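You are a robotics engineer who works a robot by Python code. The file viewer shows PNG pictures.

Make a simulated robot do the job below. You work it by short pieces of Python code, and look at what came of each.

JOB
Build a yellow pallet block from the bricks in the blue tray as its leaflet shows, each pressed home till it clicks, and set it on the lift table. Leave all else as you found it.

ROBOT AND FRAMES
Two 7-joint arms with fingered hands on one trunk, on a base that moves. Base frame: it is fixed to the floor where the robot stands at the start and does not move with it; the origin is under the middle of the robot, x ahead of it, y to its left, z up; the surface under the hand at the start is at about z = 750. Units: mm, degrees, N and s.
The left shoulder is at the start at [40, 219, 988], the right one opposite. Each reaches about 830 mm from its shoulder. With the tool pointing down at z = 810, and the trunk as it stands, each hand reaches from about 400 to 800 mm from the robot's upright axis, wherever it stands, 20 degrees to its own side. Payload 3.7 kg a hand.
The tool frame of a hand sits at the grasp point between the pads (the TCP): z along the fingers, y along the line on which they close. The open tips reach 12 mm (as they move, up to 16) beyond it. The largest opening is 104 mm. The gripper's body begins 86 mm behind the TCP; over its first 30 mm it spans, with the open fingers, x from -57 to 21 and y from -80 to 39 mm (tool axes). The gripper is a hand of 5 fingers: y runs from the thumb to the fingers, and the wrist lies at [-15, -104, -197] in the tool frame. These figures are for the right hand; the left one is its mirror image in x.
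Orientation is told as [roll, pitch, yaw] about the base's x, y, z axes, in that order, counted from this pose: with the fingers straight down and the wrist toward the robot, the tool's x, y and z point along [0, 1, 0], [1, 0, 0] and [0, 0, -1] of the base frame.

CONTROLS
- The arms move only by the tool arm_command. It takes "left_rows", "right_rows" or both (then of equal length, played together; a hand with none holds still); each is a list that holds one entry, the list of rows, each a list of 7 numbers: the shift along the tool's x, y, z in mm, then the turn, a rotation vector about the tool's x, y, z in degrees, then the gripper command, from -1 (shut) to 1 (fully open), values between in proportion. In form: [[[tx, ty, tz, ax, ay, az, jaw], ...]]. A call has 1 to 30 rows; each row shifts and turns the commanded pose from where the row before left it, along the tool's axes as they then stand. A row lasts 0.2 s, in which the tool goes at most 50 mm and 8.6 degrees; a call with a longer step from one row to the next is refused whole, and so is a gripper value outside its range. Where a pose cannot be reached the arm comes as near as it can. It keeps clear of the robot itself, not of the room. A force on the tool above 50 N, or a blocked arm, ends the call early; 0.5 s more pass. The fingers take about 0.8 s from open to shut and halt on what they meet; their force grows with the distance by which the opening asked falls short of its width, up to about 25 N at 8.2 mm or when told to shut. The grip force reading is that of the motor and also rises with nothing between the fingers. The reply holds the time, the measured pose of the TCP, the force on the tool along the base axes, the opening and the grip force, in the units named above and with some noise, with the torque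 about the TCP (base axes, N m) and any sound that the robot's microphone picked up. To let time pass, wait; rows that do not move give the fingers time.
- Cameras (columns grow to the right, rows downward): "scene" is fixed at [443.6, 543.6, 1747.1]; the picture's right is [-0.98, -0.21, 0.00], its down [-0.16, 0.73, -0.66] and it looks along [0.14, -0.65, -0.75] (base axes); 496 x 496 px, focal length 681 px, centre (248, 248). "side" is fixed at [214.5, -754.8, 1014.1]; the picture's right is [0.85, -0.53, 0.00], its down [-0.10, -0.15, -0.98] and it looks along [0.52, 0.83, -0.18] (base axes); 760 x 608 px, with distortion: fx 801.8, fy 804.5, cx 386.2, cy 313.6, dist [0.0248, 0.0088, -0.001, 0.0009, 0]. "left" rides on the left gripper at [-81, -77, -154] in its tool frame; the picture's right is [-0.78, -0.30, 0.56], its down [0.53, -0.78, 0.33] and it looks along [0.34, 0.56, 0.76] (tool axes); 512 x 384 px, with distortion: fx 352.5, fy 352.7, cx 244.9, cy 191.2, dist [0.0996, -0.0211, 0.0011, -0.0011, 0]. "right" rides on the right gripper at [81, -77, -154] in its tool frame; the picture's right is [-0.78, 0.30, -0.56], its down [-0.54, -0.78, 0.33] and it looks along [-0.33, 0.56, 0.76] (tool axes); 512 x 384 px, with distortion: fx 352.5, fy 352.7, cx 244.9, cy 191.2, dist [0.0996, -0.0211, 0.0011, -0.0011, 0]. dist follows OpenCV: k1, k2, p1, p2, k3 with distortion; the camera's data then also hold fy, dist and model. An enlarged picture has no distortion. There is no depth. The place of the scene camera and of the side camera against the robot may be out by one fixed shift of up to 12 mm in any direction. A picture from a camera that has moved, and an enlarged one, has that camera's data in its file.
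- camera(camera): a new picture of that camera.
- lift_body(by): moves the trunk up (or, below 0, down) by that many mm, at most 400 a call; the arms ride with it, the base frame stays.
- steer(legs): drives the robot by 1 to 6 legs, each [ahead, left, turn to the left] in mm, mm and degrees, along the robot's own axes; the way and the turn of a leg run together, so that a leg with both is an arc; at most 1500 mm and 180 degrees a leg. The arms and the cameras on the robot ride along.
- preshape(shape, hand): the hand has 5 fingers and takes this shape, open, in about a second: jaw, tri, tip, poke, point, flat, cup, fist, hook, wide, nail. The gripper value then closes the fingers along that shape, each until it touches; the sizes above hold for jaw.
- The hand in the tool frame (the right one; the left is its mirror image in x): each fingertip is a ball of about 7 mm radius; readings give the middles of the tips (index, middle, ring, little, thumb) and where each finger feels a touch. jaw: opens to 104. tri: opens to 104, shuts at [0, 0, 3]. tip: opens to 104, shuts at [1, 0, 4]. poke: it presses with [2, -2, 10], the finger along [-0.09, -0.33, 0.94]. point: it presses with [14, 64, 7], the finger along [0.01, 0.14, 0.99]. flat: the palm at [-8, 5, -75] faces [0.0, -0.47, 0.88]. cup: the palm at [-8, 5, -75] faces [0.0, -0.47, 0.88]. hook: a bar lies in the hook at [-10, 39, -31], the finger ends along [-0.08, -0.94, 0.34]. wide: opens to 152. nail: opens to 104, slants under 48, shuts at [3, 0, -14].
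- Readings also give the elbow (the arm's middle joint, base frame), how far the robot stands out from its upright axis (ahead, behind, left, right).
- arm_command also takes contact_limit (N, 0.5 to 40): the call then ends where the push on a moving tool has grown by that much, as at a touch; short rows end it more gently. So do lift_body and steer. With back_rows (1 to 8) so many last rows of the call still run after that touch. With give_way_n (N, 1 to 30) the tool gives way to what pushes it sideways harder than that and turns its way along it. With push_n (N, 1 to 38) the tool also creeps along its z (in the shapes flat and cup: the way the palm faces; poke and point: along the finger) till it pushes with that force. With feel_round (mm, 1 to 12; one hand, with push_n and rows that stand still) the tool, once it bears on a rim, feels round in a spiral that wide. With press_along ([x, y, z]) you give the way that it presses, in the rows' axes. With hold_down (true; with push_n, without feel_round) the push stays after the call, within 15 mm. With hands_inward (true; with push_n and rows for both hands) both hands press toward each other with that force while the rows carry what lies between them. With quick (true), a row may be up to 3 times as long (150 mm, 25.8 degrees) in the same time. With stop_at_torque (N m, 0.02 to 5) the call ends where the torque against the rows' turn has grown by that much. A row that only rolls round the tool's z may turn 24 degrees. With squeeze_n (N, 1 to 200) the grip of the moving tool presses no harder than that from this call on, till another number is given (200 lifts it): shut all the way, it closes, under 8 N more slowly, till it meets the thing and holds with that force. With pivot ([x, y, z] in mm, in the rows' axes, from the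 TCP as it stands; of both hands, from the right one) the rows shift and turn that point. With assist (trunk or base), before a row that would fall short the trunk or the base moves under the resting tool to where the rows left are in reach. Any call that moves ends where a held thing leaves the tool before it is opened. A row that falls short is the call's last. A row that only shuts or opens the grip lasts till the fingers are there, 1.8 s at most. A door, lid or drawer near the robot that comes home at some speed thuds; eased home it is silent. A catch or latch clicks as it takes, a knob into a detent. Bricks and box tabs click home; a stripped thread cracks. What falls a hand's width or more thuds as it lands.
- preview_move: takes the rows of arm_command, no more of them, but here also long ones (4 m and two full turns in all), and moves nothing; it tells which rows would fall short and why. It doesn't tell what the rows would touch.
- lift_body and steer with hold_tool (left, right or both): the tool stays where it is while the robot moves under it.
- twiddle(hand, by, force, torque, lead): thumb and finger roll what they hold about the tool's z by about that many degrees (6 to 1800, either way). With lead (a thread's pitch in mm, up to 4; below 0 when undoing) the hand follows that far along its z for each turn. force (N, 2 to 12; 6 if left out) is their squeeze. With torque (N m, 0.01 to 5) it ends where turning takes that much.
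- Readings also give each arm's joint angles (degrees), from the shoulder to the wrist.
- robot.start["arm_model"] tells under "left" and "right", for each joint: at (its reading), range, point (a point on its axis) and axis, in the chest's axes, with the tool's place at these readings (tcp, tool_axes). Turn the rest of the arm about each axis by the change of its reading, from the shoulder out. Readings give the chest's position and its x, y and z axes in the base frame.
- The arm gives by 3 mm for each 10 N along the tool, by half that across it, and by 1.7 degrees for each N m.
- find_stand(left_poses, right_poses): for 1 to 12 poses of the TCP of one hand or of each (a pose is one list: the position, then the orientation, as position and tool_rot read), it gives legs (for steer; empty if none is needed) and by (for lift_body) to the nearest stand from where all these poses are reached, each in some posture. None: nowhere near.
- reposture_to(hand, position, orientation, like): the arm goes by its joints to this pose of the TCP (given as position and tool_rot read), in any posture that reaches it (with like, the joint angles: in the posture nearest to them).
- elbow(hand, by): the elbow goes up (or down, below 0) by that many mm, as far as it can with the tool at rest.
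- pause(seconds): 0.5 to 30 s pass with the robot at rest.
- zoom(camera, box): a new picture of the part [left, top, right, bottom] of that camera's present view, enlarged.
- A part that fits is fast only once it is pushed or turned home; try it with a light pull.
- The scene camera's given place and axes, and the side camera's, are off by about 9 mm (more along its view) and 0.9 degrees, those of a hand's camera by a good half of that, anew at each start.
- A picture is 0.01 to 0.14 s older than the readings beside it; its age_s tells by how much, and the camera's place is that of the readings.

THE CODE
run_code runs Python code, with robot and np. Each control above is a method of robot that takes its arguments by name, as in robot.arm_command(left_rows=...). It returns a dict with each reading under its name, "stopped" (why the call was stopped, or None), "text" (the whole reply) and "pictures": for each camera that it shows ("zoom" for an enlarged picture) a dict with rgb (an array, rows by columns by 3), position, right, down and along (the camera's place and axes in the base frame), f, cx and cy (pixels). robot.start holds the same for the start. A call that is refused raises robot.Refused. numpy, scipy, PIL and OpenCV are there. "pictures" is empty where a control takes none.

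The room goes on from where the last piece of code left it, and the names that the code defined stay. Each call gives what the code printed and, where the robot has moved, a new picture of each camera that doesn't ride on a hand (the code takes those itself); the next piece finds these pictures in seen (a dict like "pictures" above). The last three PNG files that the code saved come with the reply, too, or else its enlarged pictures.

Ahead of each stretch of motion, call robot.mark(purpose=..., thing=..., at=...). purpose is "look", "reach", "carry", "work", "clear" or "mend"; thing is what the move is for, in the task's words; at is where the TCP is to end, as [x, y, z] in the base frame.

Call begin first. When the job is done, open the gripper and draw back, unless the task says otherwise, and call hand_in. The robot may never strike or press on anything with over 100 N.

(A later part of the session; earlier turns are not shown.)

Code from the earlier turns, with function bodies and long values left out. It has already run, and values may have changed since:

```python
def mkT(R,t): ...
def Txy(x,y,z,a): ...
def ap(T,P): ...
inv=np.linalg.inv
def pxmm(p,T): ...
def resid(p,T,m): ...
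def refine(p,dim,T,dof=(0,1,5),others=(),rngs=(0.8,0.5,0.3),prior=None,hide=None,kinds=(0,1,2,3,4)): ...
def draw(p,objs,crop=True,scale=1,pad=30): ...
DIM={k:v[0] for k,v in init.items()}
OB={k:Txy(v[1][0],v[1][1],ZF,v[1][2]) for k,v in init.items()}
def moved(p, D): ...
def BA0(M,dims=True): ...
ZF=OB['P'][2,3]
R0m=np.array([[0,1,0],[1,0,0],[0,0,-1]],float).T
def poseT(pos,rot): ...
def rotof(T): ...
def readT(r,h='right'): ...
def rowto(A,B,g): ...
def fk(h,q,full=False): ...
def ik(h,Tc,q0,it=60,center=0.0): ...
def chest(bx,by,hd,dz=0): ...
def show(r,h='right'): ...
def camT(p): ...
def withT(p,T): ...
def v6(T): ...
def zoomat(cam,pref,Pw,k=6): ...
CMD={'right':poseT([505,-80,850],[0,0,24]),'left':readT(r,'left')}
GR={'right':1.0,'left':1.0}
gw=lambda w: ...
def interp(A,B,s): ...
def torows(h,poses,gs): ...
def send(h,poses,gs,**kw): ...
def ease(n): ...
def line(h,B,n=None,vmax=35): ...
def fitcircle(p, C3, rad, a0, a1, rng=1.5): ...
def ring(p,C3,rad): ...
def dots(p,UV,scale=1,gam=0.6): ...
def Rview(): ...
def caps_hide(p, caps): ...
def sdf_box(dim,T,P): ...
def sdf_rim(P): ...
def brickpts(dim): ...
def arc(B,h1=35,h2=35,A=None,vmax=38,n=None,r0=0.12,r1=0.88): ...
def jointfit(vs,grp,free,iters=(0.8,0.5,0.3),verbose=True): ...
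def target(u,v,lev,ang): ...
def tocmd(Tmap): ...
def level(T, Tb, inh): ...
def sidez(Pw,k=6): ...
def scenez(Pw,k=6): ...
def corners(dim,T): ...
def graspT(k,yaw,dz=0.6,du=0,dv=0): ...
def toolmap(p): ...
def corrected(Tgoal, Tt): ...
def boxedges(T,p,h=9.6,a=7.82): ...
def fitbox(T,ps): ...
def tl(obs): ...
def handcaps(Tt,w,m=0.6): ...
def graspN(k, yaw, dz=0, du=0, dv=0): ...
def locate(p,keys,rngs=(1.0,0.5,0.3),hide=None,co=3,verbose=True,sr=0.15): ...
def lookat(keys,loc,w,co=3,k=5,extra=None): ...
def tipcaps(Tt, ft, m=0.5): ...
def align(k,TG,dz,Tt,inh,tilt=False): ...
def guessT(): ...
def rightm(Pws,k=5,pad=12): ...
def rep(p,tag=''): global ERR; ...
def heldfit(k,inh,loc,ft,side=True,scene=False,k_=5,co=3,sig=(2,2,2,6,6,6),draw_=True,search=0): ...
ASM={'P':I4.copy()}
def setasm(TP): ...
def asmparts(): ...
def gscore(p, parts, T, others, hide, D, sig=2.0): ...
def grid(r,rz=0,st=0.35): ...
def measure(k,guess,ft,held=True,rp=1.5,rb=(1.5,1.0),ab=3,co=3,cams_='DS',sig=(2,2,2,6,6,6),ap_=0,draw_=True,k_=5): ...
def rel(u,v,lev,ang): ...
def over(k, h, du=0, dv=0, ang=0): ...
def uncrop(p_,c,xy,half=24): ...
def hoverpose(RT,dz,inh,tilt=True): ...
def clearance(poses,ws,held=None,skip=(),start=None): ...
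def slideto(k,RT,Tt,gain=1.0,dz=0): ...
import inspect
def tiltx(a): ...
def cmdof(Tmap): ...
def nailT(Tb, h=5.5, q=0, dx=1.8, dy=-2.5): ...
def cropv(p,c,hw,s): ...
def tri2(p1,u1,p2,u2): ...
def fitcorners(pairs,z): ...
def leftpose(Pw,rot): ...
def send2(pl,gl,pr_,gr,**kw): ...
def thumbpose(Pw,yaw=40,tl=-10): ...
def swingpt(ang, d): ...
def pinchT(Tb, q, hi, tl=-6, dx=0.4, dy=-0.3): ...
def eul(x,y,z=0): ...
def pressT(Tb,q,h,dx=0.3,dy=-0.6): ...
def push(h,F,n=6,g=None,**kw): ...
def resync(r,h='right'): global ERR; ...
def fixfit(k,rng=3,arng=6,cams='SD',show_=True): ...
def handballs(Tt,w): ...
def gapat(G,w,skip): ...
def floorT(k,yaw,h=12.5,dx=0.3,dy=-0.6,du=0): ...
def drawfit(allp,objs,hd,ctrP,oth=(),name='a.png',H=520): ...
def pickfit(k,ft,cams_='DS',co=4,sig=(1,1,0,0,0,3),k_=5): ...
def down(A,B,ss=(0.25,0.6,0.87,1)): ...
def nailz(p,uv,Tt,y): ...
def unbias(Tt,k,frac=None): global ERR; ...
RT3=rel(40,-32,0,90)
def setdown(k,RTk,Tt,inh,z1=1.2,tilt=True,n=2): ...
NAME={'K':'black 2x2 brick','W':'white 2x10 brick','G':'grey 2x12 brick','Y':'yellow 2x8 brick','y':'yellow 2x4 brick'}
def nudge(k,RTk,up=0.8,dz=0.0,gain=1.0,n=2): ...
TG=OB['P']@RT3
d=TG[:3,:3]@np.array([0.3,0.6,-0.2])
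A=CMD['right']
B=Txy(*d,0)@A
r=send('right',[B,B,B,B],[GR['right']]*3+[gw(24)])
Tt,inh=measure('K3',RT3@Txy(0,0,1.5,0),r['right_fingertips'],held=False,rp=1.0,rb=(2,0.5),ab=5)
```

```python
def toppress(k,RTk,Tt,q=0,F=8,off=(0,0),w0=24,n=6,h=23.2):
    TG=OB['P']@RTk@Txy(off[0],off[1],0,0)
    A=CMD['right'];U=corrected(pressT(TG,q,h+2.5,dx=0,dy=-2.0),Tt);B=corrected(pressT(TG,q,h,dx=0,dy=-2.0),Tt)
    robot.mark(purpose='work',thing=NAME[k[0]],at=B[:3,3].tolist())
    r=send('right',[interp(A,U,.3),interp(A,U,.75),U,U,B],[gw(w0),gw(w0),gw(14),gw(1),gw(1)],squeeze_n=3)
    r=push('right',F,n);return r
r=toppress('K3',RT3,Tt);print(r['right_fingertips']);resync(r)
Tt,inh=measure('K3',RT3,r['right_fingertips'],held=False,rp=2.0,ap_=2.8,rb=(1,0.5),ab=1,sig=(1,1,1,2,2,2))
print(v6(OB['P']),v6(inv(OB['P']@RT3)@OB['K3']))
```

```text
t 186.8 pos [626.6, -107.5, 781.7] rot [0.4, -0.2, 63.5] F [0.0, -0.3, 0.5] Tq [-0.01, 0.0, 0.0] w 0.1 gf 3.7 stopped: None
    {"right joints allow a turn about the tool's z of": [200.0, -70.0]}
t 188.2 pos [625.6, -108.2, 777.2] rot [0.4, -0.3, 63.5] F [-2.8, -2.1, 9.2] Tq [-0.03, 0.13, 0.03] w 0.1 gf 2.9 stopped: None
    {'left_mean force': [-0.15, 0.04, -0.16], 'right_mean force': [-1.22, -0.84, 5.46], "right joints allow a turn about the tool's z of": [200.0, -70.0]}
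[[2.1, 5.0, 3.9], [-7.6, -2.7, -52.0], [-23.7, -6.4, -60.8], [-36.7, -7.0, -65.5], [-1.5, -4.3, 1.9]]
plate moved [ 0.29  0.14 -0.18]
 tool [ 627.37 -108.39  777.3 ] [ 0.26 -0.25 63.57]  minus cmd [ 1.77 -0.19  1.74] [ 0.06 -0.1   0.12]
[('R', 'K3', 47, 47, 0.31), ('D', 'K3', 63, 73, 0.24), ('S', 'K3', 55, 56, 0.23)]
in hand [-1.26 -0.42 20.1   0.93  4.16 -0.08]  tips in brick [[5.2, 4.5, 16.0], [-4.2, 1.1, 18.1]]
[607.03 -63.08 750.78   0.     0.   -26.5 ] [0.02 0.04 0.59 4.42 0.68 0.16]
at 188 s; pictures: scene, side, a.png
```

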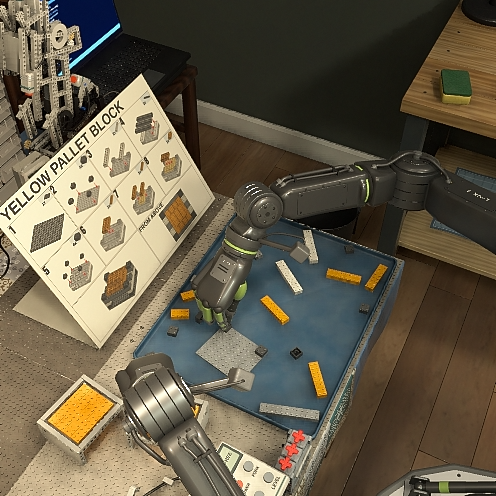

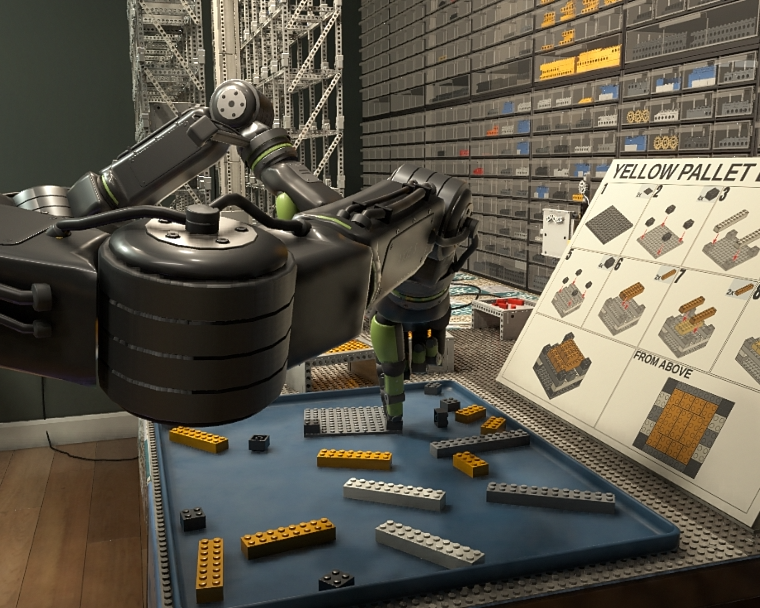

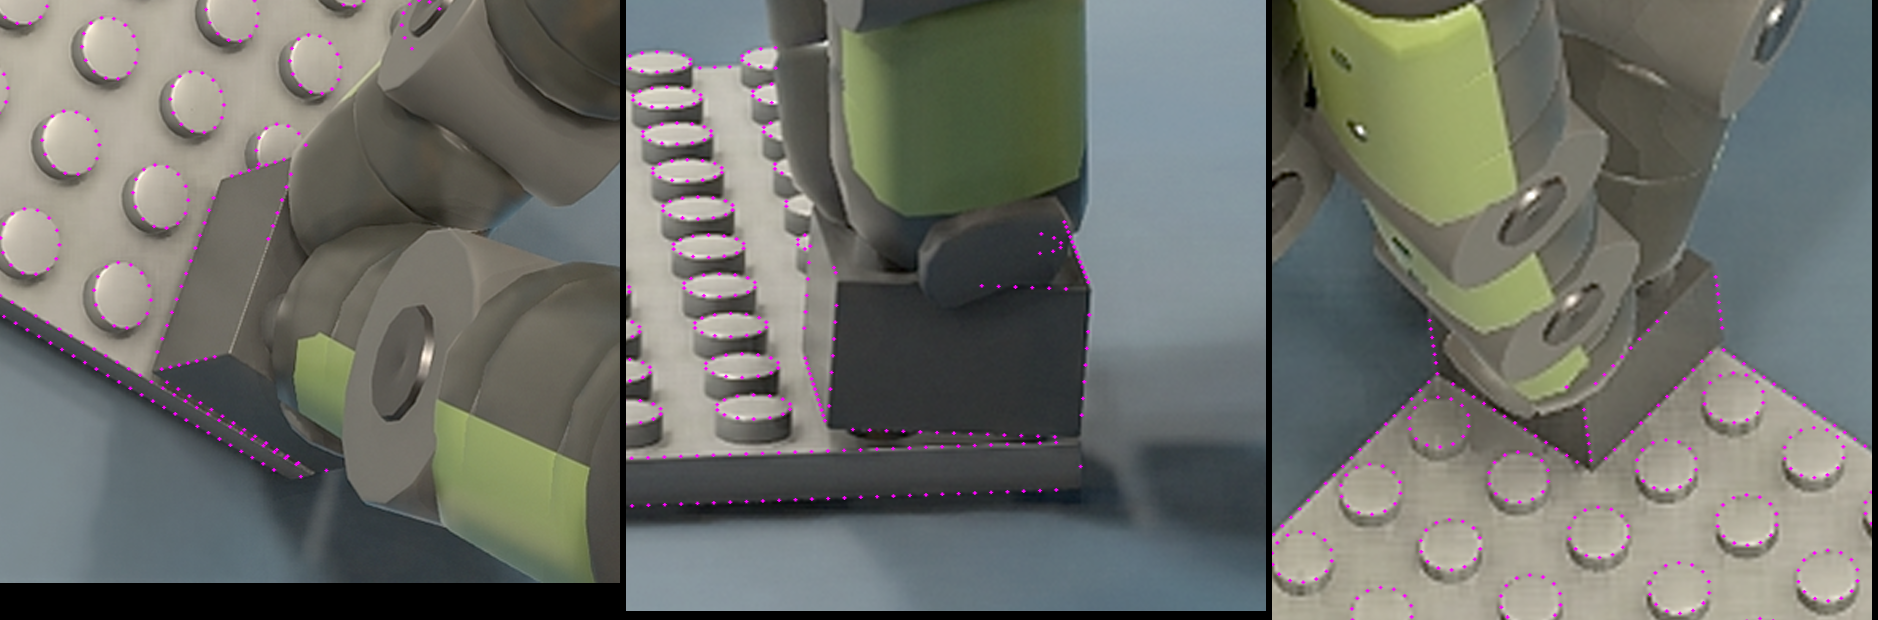

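```python
robot.mark(purpose='work',thing=NAME['K'],at=CMD['right'][:3,3].tolist())
r=push('right',14,7);print(r['right_fingertips']);resync(r)
Tt,inh=measure('K3',RT3,r['right_fingertips'],held=False,rp=2.0,ap_=2.8,rb=(1,0.5),ab=1,sig=(1,1,1,2,2,2))
print(v6(OB['P']),v6(inv(OB['P']@RT3)@OB['K3']))
```

```text
t 189.8 pos [627.9, -107.6, 776.1] rot [0.1, -0.4, 63.5] F [-1.9, -0.5, 14.1] Tq [-0.08, 0.09, 0.01] w 0.1 gf 3.4 stopped: None
    {'left_mean force': [-0.17, -0.12, -0.14], 'right_mean force': [-2.24, -1.0, 11.55], 'right_touch': [None, None, None, None, [2.0, -6.0, 8.1]], "right joints allow a turn about the tool's z of": [200.0, -70.0], 'heard': 'click'}
[[2.4, 3.8, 4.0], [-6.8, -3.3, -52.9], [-25.3, -6.1, -60.5], [-36.0, -6.8, -66.1], [-0.4, -4.1, 2.3]]
plate moved [ 0.65  0.42 -0.25]
 tool [ 628.49 -107.51  775.42] [ 0.1  -0.36 63.51]  minus cmd [0.59 0.09 2.78] [-0.1  -0.21  0.07]
[('R', 'K3', 44, 44, 0.27), ('D', 'K3', 62, 69, 0.33), ('S', 'K3', 44, 46, 0.27)]
in hand [-1.16 -1.46 18.78  0.08 -0.2  -0.06]  tips in brick [[5.2, 3.5, 14.8], [-2.7, 0.7, 16.5]]
[607.8  -62.99 750.78   0.     0.   -26.75] [ 0.05 -0.02  0.03 -0.09 -0.28  0.33]
at 190 s; pictures: scene, side, a.png
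```

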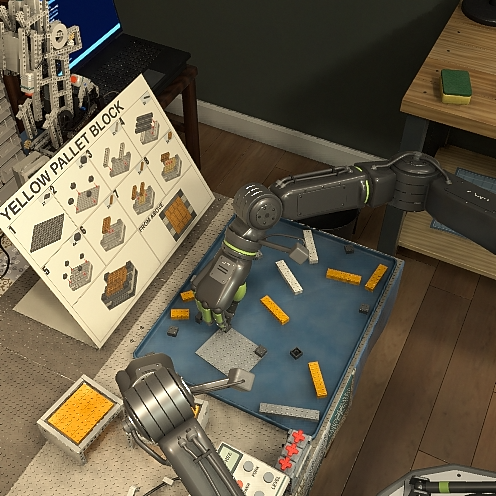

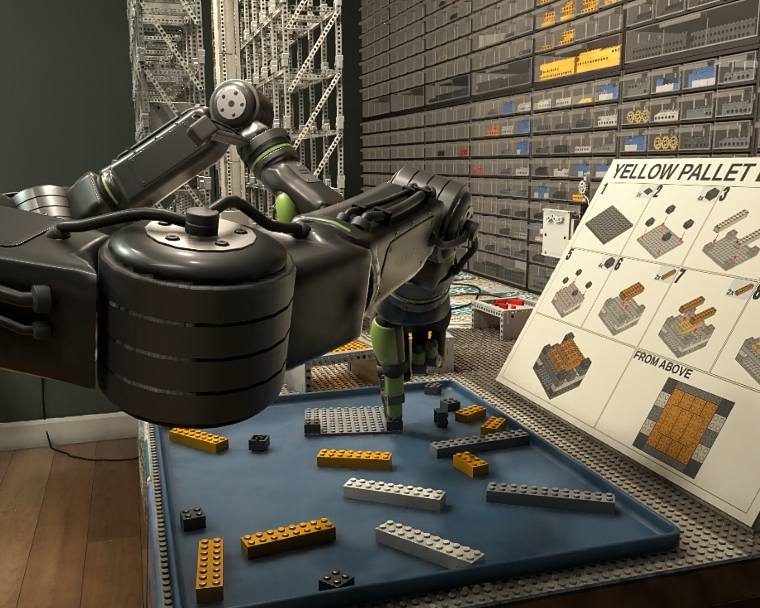

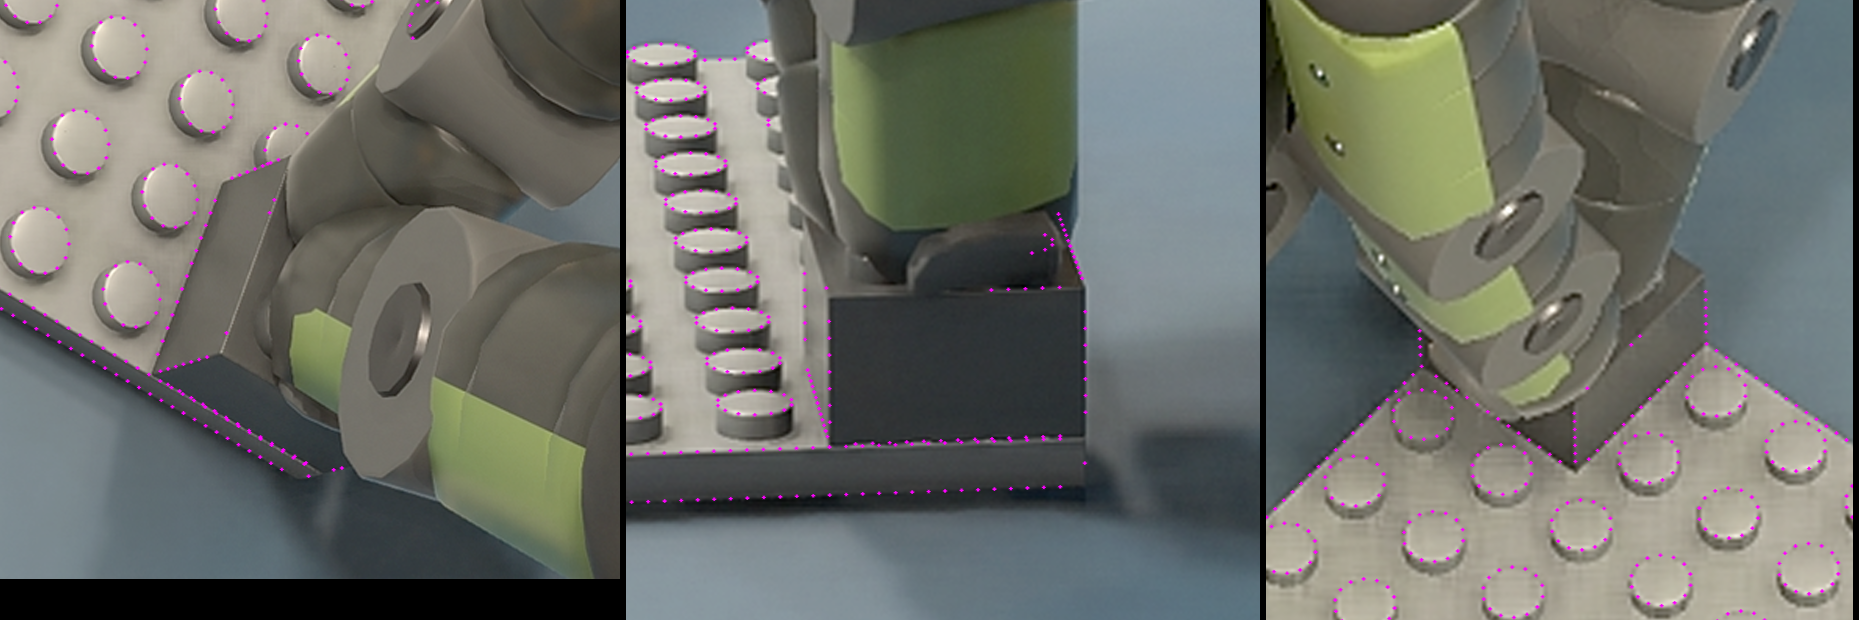

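```python
ASM['K3']=RT3;setasm(OB['P'])
def gopick(k,yaw,w=21,hov=6,h1=16,h2=12,G=None,skip=(),dry=False,w0=(1,8)):
    G=floorT(k,yaw,h=12.3,dx=0.1,dy=-0.3) if G is None else G
    ps=arc(cmdof(Txy(0,0,hov,0)@G),h1=h1,h2=h2);ws=list(w0)+[w]*(len(ps)-len(w0))
    print(len(ps),rotof(G),clearance(ps,ws,skip=skip))
    if dry: return ps
    robot.mark(purpose='reach',thing=NAME[k[0]],at=G[:3,3].tolist())
    return send('right',ps+[ps[-1]],[gw(x) for x in ws+[w]])
ERR=np.array([0,-0.5,-2.3])
r=gopick('K2',-4,skip=('K3',),hov=6.5,h2=14)
Tt=pickfit('K2',r['right_fingertips']);Tt=unbias(Tt,'K2');print(Tt[2,3]-ZF,ERR)
```

```text
13 [ 0.    0.   -3.83] [(1.2, 'P'), (6.0, 'P'), (9.1, 'P'), (11.9, 'P'), (13.4, 'P'), (14.8, 'P'), (13.3, 'K6'), (8.8, 'K2'), (7.5, 'K2'), (5.9, 'K2'), (5.6, 'K2'), (5.2, 'K2'), (3.1, 'K2')]
t 192.7 pos [716.6, -80.8, 769.0] rot [0.0, 0.0, -3.7] F [-0.3, 0.4, -0.1] Tq [0.01, 0.03, 0.0] w 22.0 gf 0.1 stopped: None
    {"right joints allow a turn about the tool's z of": [70.0, -80.0]}
[('R', 'K2', 139, 141, 0.26), ('D', 'K2', 106, 117, 0.46), ('S', 'K2', 136, 144, 0.26)]
K2 moved [-0.05  0.07  0.    0.    0.    0.12]
 tool [718.6  -80.62 768.69] [-0.   -0.01 -3.76]  minus cmd [ 0.38  0.36 -5.8 ] [-0.   -0.01  0.06]
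tips in brick [[17.4, 1.0, 10.8], [-18.3, 0.4, 11.8]] TCP over floor 15.3
16.472111789436894 [-0.1   0.99 -4.63]
at 193 s; pictures: scene, side, a.png
```

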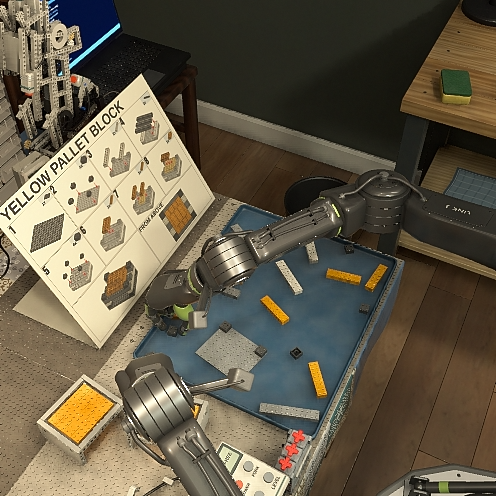

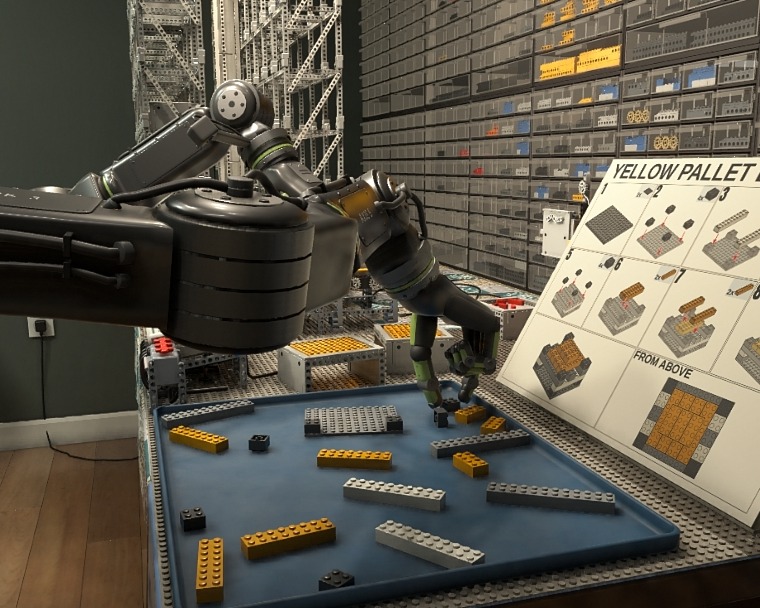

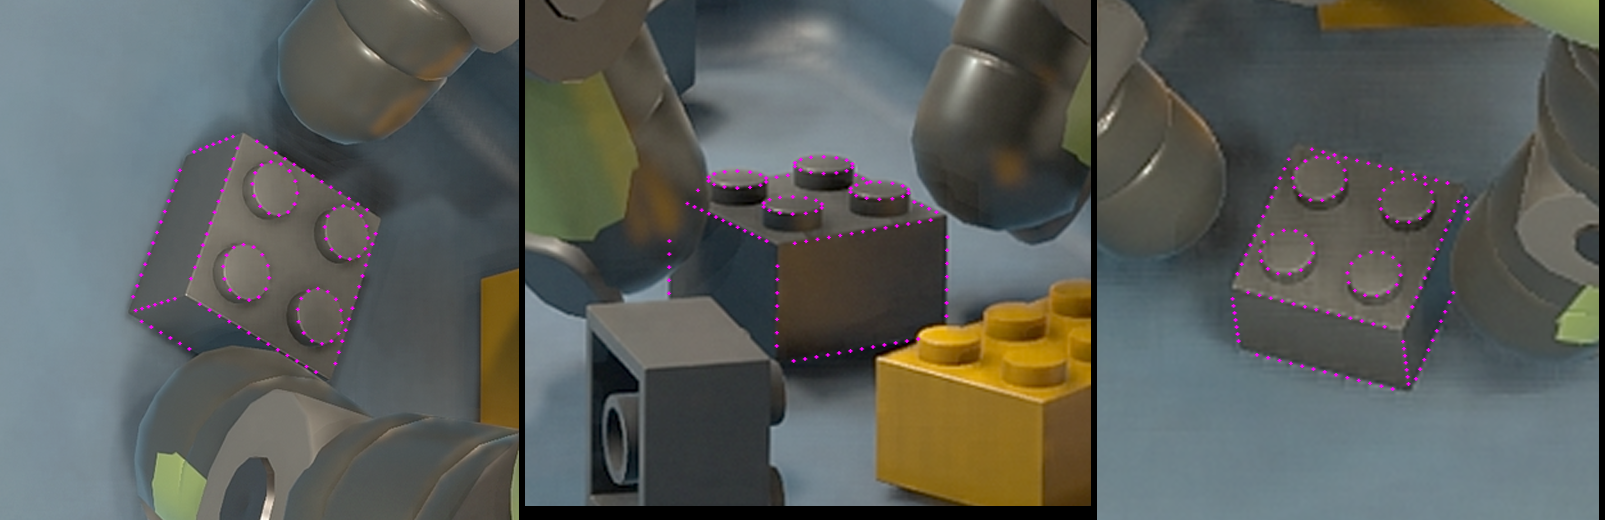

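```python
INHK=inv(poseT([0,0,11.7],[0,0,0])@Txy(0.2,0.9,0,0))@eul(-1,2,4)
print(v6(INHK@mkT(R0m,[0,0,0])))
def dopick(k,Tt,G,w=20,wc=7,sq=3):
    A=CMD['right'];B=corrected(G,Tt)
    robot.mark(purpose='reach',thing=NAME[k[0]],at=G[:3,3].tolist())
    r=send('right',down(A,B,(0.4,0.85,1))+[B,B],[gw(w)]*4+[gw(wc)],squeeze_n=sq);print(r['right_fingertips']);return r
def gohover(k,RTk,inh,dz=6.5,h1=16,h2=14,tilt=True,dry=False,skip=()):
    B=hoverpose(RTk,dz,inh,tilt);ps=arc(B,h1=h1,h2=h2);A=CMD['right']
    ps=[Txy(0,0,1.5,0)@A]+ps
    print(len(ps),rotof(B),clearance(ps,WH,held=(k,inh),skip=skip))
    if dry: return ps
    robot.mark(purpose='carry',thing=NAME[k[0]],at=B[:3,3].tolist())
    r=send('right',ps+[B],GR['right']);print(r['right_fingertips']);return r
WH=7
G=floorT('K2',-4,h=12.5,dx=0.1,dy=-0.3)
r=dopick('K2',Tt,G)
RT2=rel(40,32,0,0);inh=INHK.copy();ERR=ERR+[0,-0.8,-0.6]
r=gohover('K2',RT2,inh,dz=7,h1=18)
if not r['stopped']:
    Tt,inh=measure('K2',inh,r['right_fingertips'],held=True,rp=1.5,rb=(2,1.0),ab=5)
    print(v6(OB['P']),v6(inv(OB['P']@RT2)@OB['K2']))
```

```text
[-0.2  -0.9  11.7   1.96 -1.07 -4.02]
t 194.5 pos [717.0, -80.6, 766.4] rot [0.0, -0.2, -3.5] F [-0.5, -3.6, 3.5] Tq [-0.12, -0.07, -0.06] w 10.7 gf 2.7 stopped: None
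    {'left_mean force': [0.03, -0.16, -0.1], 'right_mean force': [0.0, -2.1, 2.37], "right joints allow a turn about the tool's z of": [70.0, -80.0]}
[[0.4, 9.2, 2.8], [-9.5, -2.8, -50.4], [-25.3, -7.0, -59.9], [-35.7, -7.4, -65.1], [-0.4, -11.7, 2.1]]
9 [  1.14  -1.93 -30.79] [(8.9, 'rim'), (9.3, 'rim'), (12.5, 'rim'), (21.0, 'rim'), (17.5, 'P'), (15.1, 'P'), (12.0, 'P'), (8.7, 'P'), (3.8, 'P')]
t 196.9 pos [658.0, -52.1, 775.7] rot [0.9, -2.1, -30.4] F [0.1, -0.6, 0.5] Tq [0.03, 0.02, -0.03] w 10.7 gf 3.2 stopped: None
    {'right_touch': [[0.8, 7.3, 3.1], None, None, None, [0.9, -9.3, 1.6]], "right joints allow a turn about the tool's z of": [60.0, -150.0]}
[[0.4, 9.2, 2.8], [-9.2, -3.4, -53.1], [-25.3, -6.3, -61.0], [-36.7, -7.2, -66.2], [-0.4, -11.7, 2.1]]
plate moved [-0.01  0.08  0.01]
 tool [658.41 -51.8  775.96] [  1.07  -2.13 -30.52]  minus cmd [ 0.22  0.78 -4.59] [-0.07 -0.21  0.27]
[('R', 'K2', 68, 73, 0.44), ('D', 'K2', 67, 70, 0.3), ('S', 'K2', 14, 72, 0.89)]
in hand [ 0.31 -0.59 11.76  2.61 -0.13 -2.39]  tips in brick [[9.4, -0.3, 9.4], [-11.6, -0.3, 9.1]]
[607.82 -62.92 750.78   0.     0.   -26.74] [ 0.43  1.05  7.6   0.91  0.43 -1.35]
at 197 s; pictures: scene, side, a.png
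```

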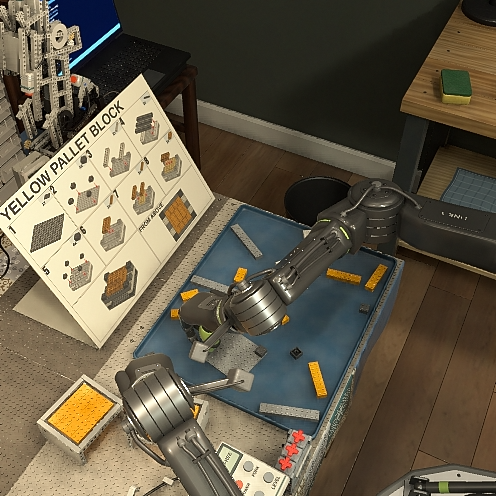

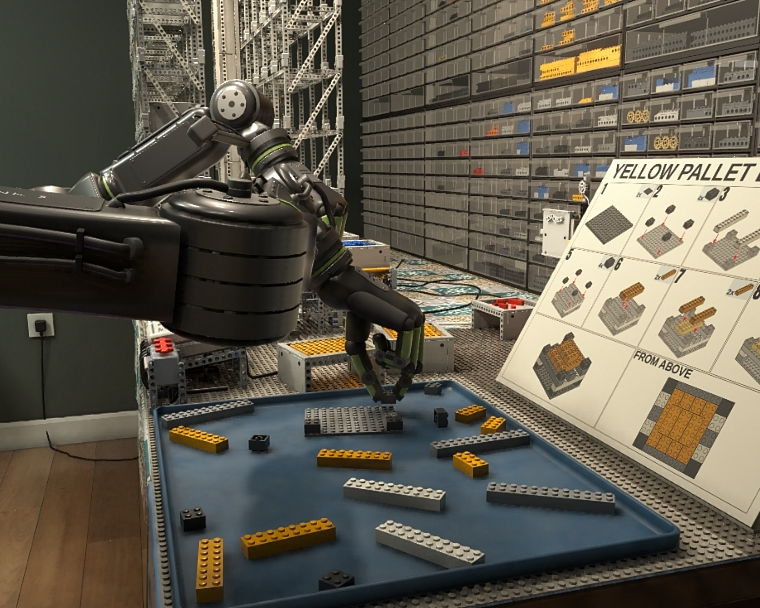

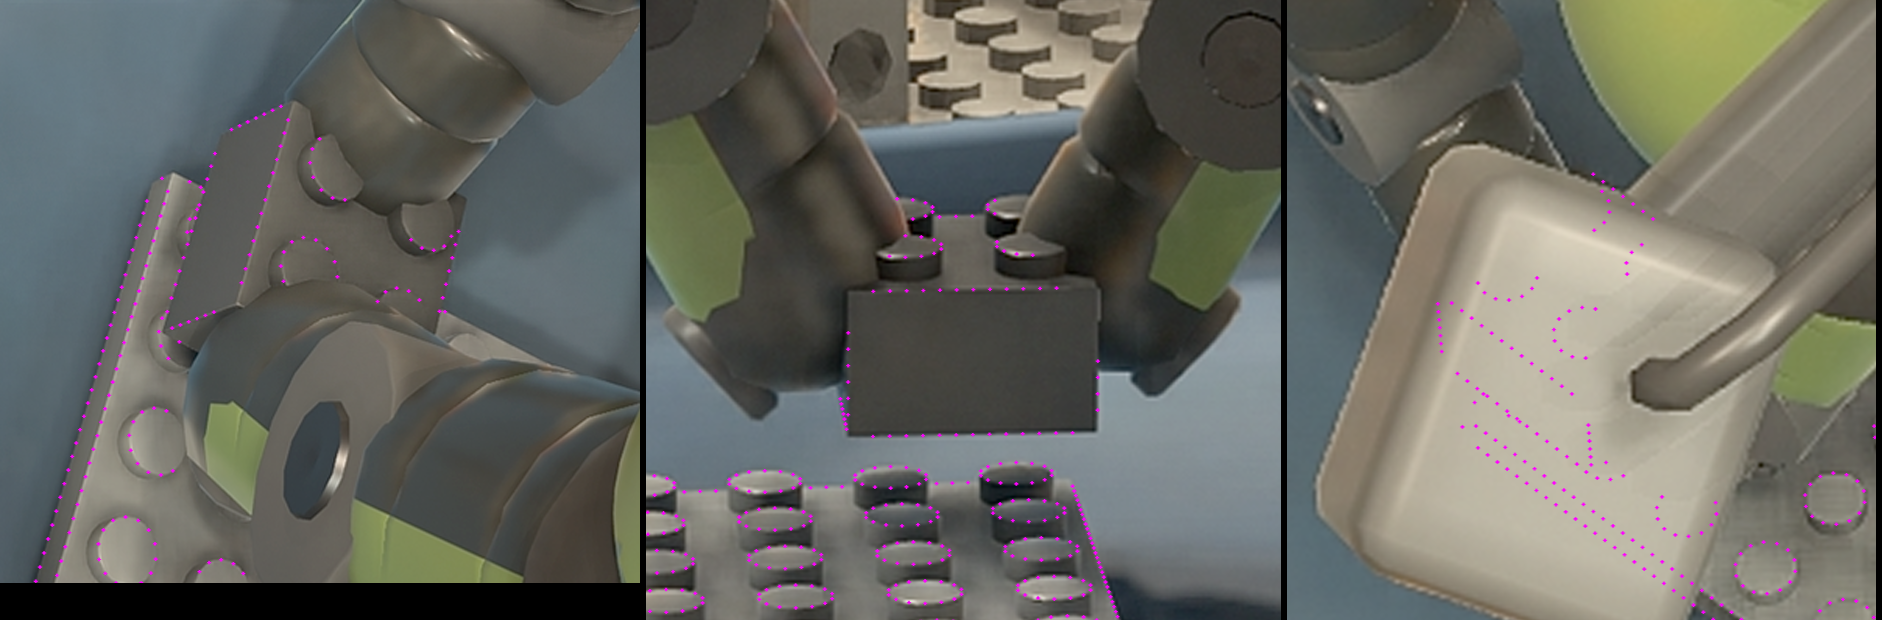

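```python
src=inspect.getsource(measure)
src=src.replace("hd2=caps_hide(pr,tipcaps(Tt,ft,1.5)+[(ap(Tt,[-8,-10,-100]),ap(Tt,[-15,-104,-197]),45)])","hd2=caps_hide(pr,tipcaps(Tt,ft,1.5)+bigcaps(Tt))")
src=src.replace("sc=sum(gscore(p,[(DIM[k],I4)],T2,o2,hd,D)[0] for p in allp)","sc=sum(gscore(p,[(DIM[k],I4)],T2,o2,hd if p is pr else hd3,D)[0] for p in allp)")
src=src.replace("allp=[pr]+list(fx.values())","allp=[pr]+list(fx.values());hd3=caps_hide(pr,tipcaps(Tt,ft)+bigcaps(Tt))")
src=src.replace("v2=[dict(p=p,hide=hd,sig","v2=[dict(p=p,hide=hd if p is pr else hd3,sig")
src=src.replace("if j!=i],hide=hd)[1]","if j!=i],hide=hd if p is pr else hd3)[1]")
src=src.replace("a=np.maximum(c.min(0)-pad,0);b=c.max(0)+pad;s=min(620/(b-a)[1],640/(b-a)[0]) if len(allp)>2 else min(760/(b-a)[1],900/(b-a)[0])","a=np.maximum(c.min(0)-pad,0);b=np.maximum(np.minimum(c.max(0)+pad,p['rgb'].shape[1::-1]),a+20);s=min(480/(b-a)[1],560/(b-a)[0]) if len(allp)>2 else min(560/(b-a)[1],800/(b-a)[0])")
MEASURE_SRC=src
def bigcaps(Tt):
    P=lambda *v:ap(Tt,np.array(v,float))
    return [(P(-8,-10,-100),P(-15,-104,-197),45),(P(81,-77,-154),P(88,-88,-170),21),(P(85,-85,-165),P(20,-95,-185),8),(P(-25,15,-60),P(-25,0,-110),28)]
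exec(src)
r=setdown('K2',RT2,Tt,inh,z1=3.0,n=1)
Tt,inh=measure('K2',inh,r['right_fingertips'],held=True,rp=0,rb=(1,0.5),ab=2)
print(v6(OB['P']),v6(inv(OB['P']@RT2)@OB['K2']))
```

```text
t 197.9 pos [658.0, -53.4, 771.0] rot [0.2, -2.7, -29.0] F [0.2, -0.4, 0.1] Tq [0.03, -0.01, 0.01] w 10.6 gf 3.0 stopped: None
    {'right_touch': [[1.1, 8.1, 3.0], None, None, None, [1.3, -8.3, 2.1]], "right joints allow a turn about the tool's z of": [60.0, -140.0]}
plate moved [ 0.01 -0.06 -0.03]
 tool [658.66 -52.66 770.5 ] [  0.26  -2.76 -29.14]  minus cmd [ 1.31  0.47 -5.45] [ 0.   -0.36  0.27]
[('R', 'K2', 51, 53, 0.32), ('D', 'K2', 70, 76, 0.43)]
in hand [ 0.08 -0.42 11.7   3.59  0.53 -2.37]  tips in brick [[10.1, 1.2, 8.2], [-10.5, 1.5, 9.4]]
[607.8  -62.97 750.78   0.     0.   -26.77] [1.28 0.07 2.21 0.75 0.81 0.02]
at 198 s; pictures: scene, side, a.png
```

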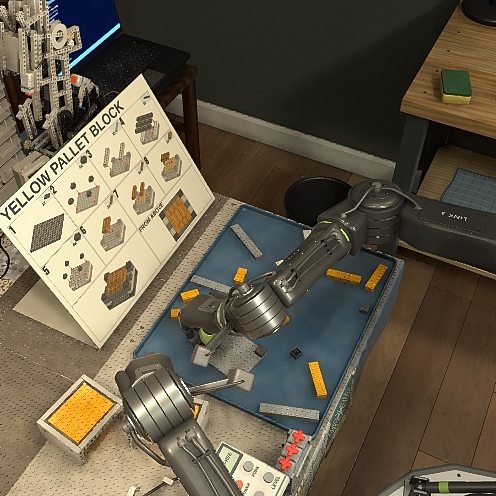

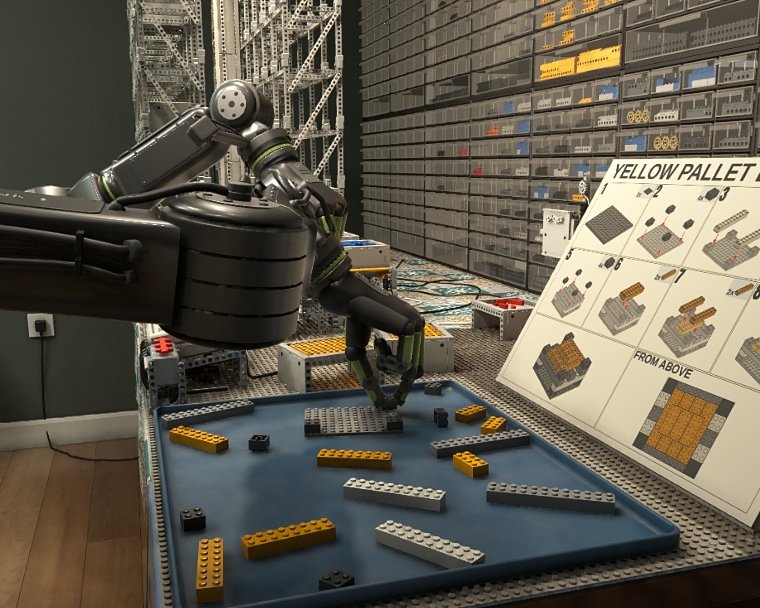

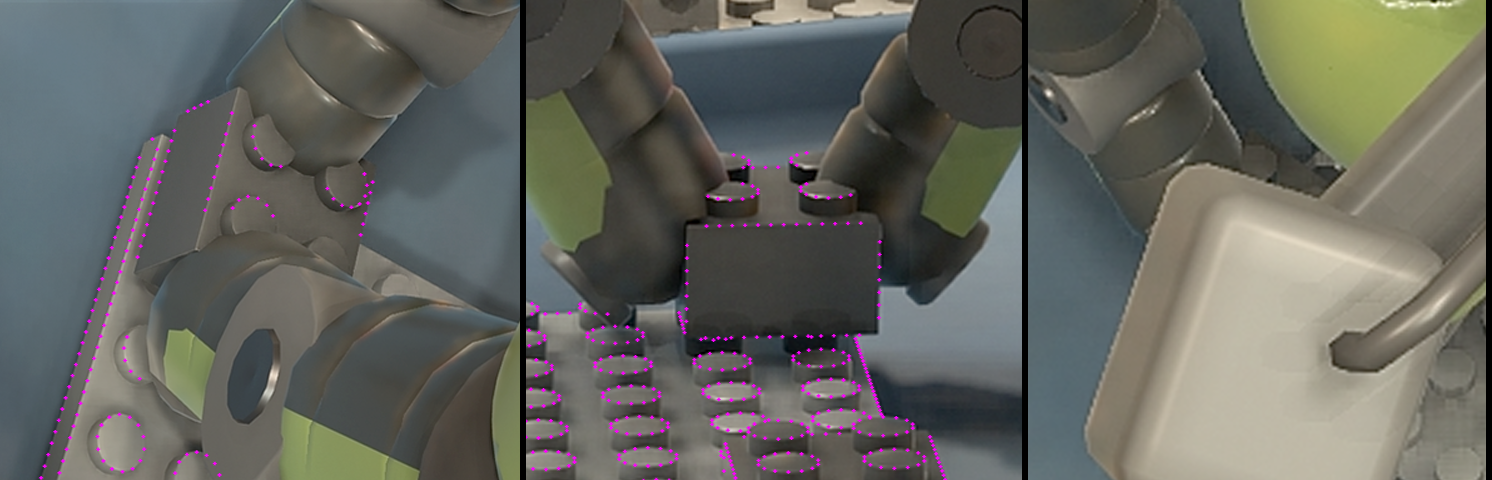

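```python
r=nudge('K2',RT2,up=0.0,dz=0.2,gain=1.0,n=1)
Tt,inh=measure('K2',inh,r['right_fingertips'],held=True,rp=0,rb=(1,0.5),ab=2,cams_='D')
print(v6(OB['P']),v6(inv(OB['P']@RT2)@OB['K2']))
```

```text
t 199.0 pos [655.9, -52.2, 770.6] rot [0.2, -2.7, -29.0] F [-0.5, 0.3, 0.7] Tq [0.0, -0.01, 0.02] w 8.5 gf 2.7 stopped: None
    {'right_touch': [[1.0, 7.0, 3.2], None, None, None, [0.1, -9.5, 3.5]], "right joints allow a turn about the tool's z of": [60.0, -150.0]}
plate moved [ 0.04 -0.09  0.01]
 tool [656.36 -51.77 770.25] [  0.23  -2.67 -29.12]  minus cmd [ 0.19  0.85 -5.9 ] [-0.03 -0.26  0.29]
[('R', 'K2', 61, 64, 0.31), ('D', 'K2', 88, 94, 0.51)]
in hand [-0.33 -0.22 11.05  0.45  5.58 -2.95]  tips in brick [[10.7, 3.2, 7.9], [-11.9, 1.8, 7.5]]
[607.8  -63.06 750.78   0.     0.   -26.76] [-1.07 -0.51  2.61  5.69 -2.34  0.73]
at 199 s; pictures: scene, side, a.png
```

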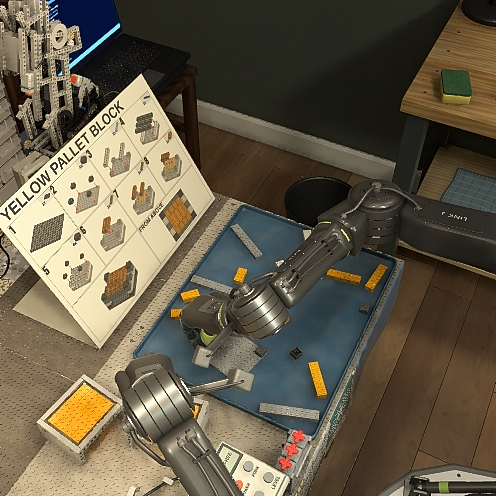

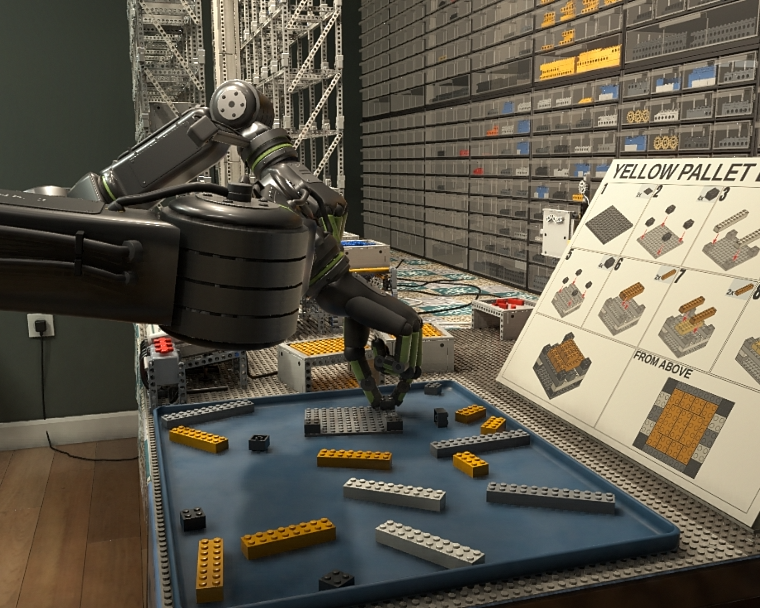

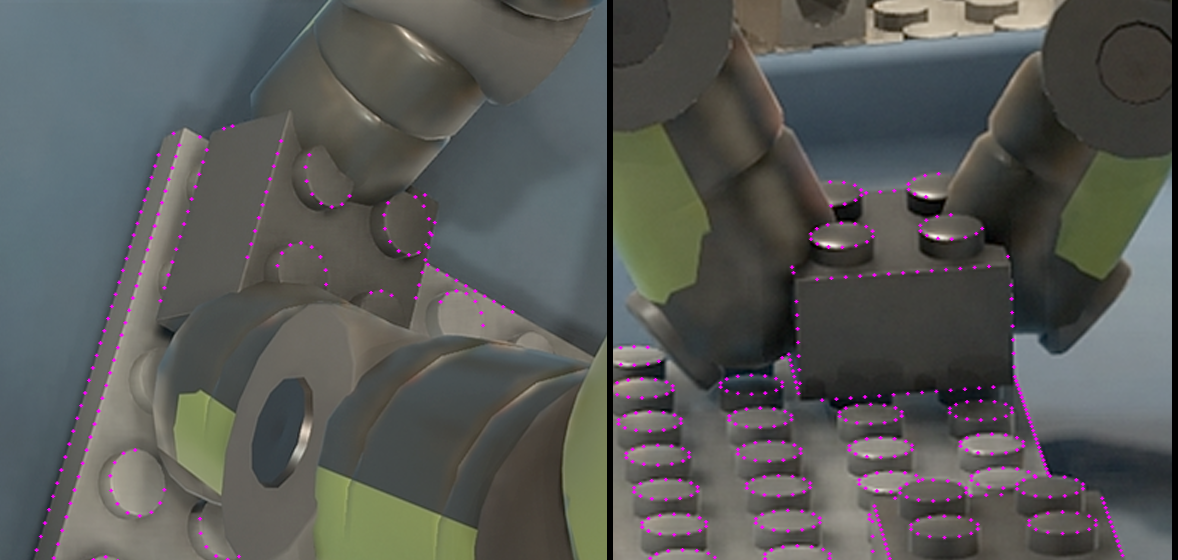

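```python
def dropit(k,RTk,dv,w=24,rb=(2,0.5),cams_='DS'):
    TG=OB['P']@RTk;d=TG[:3,:3]@np.array(dv,float);A=CMD['right'];B=Txy(*d,0)@A
    robot.mark(purpose='clear',thing=NAME[k[0]],at=B[:3,3].tolist())
    n=2 if np.linalg.norm(d)>0.05 else 0
    r=send('right',[B]*(n+1),[GR['right']]*n+[gw(w)])
    Tt,inh=measure(k,RTk@Txy(0,0,1.5,0),r['right_fingertips'],held=False,rp=1.0,rb=rb,ab=5 if DIM[k][0]<3 else 1.5,cams_=cams_)
    print(v6(OB['P']),v6(inv(OB['P']@RTk)@OB[k]));return r,Tt
r,Tt=dropit('K2',RT2,[0.55,0.45,0],cams_='D')
```

```text
t 200.2 pos [656.1, -52.6, 770.8] rot [0.2, -2.7, -29.0] F [-0.3, 0.3, 1.4] Tq [0.0, 0.02, -0.03] w 22.4 gf 0.0 stopped: None
    {'left_mean force': [0.12, 0.07, 0.0], 'right_mean force': [-0.16, -0.04, 0.5], 'right_touch': [None, None, None, None, [0.1, -22.2, 11.2]], "right joints allow a turn about the tool's z of": [60.0, -150.0]}
plate moved [-1.72  1.13  1.12]
 tool [657.73 -52.6  770.39] [  0.3   -2.64 -29.35]  minus cmd [ 0.87 -0.13 -5.76] [ 0.05 -0.24  0.06]
[('R', 'K2', 87, 142, 0.6), ('D', 'K2', 84, 133, 0.75)]
in hand [  2.28  -2.8   11.94   4.08   0.51 -16.28]  tips in brick [[19.2, -7.6, 9.8], [-16.3, 2.4, 7.7]]
[606.78 -61.28 750.78   0.     0.   -25.64] [ 0.47  0.19  1.76  0.48  1.39 12.59]
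at 200 s; pictures: scene, side, a.png
```

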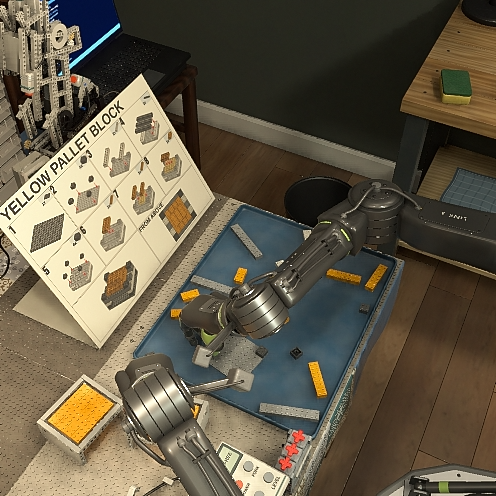

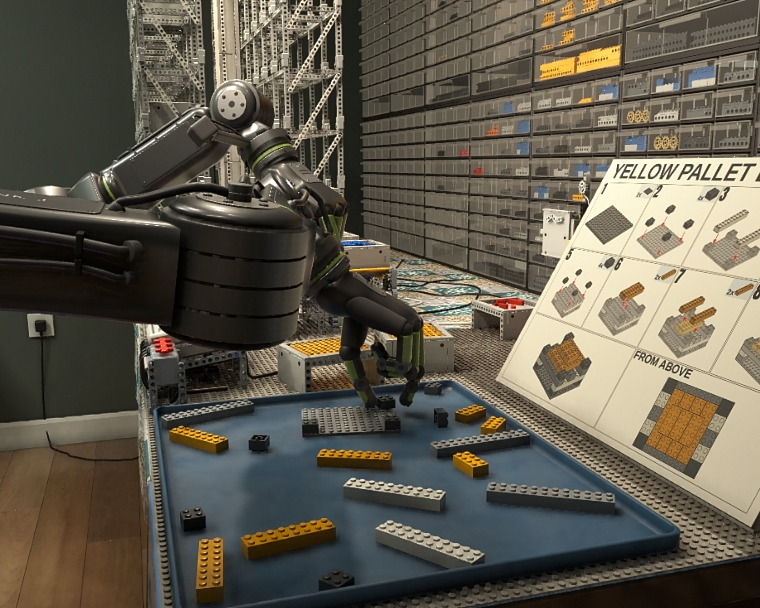

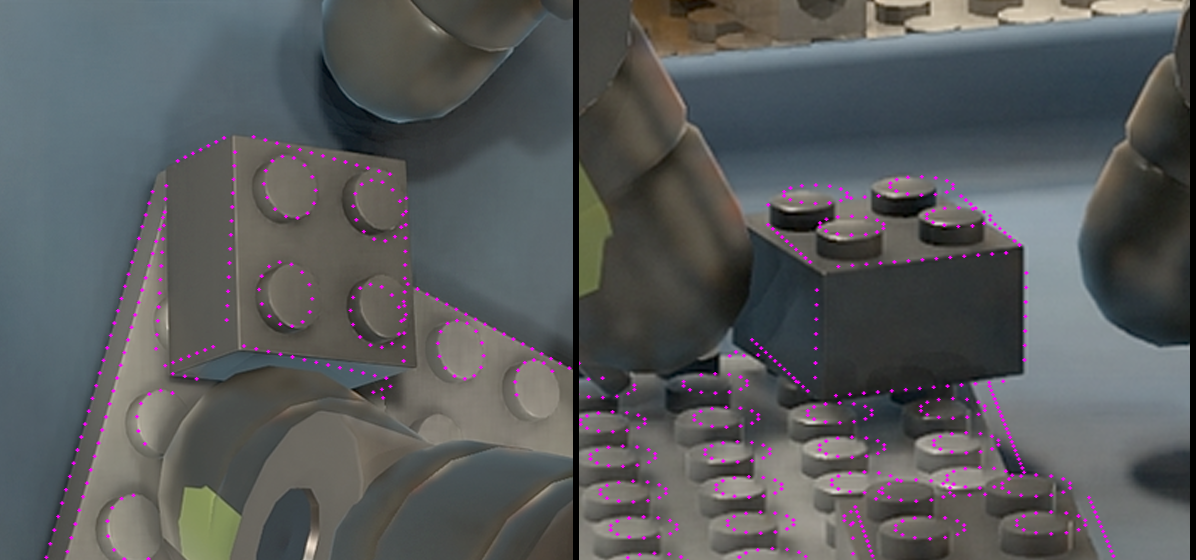

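```python
Tt,inh=measure('K2',RT2@Txy(0.5,0,1.6,17),r['right_fingertips'],held=False,rp=2.5,ap_=1.4,rb=(2,0.5),ab=5,cams_='DS',sig=(2,2,1,3,3,6))
print(v6(OB['P']),v6(inv(OB['P']@RT2)@OB['K2']))
```

```text
plate moved [-1.14 -0.07  0.18]
 tool [656.65 -52.05 770.3 ] [  0.27  -2.69 -29.14]  minus cmd [-0.22  0.41 -5.86] [ 0.01 -0.28  0.27]
[('R', 'K2', 138, 144, 0.33), ('D', 'K2', 118, 132, 0.28)]
in hand [  1.95  -1.99  11.97   2.76   0.07 -21.98]  tips in brick [[17.9, -9.0, 9.3], [-16.4, 4.5, 8.1]]
[605.72 -60.85 750.78   0.     0.   -25.46] [ 1.28 -0.24  1.67 -0.18  0.06 18.3 ]
at 200 s; pictures: a.png
```

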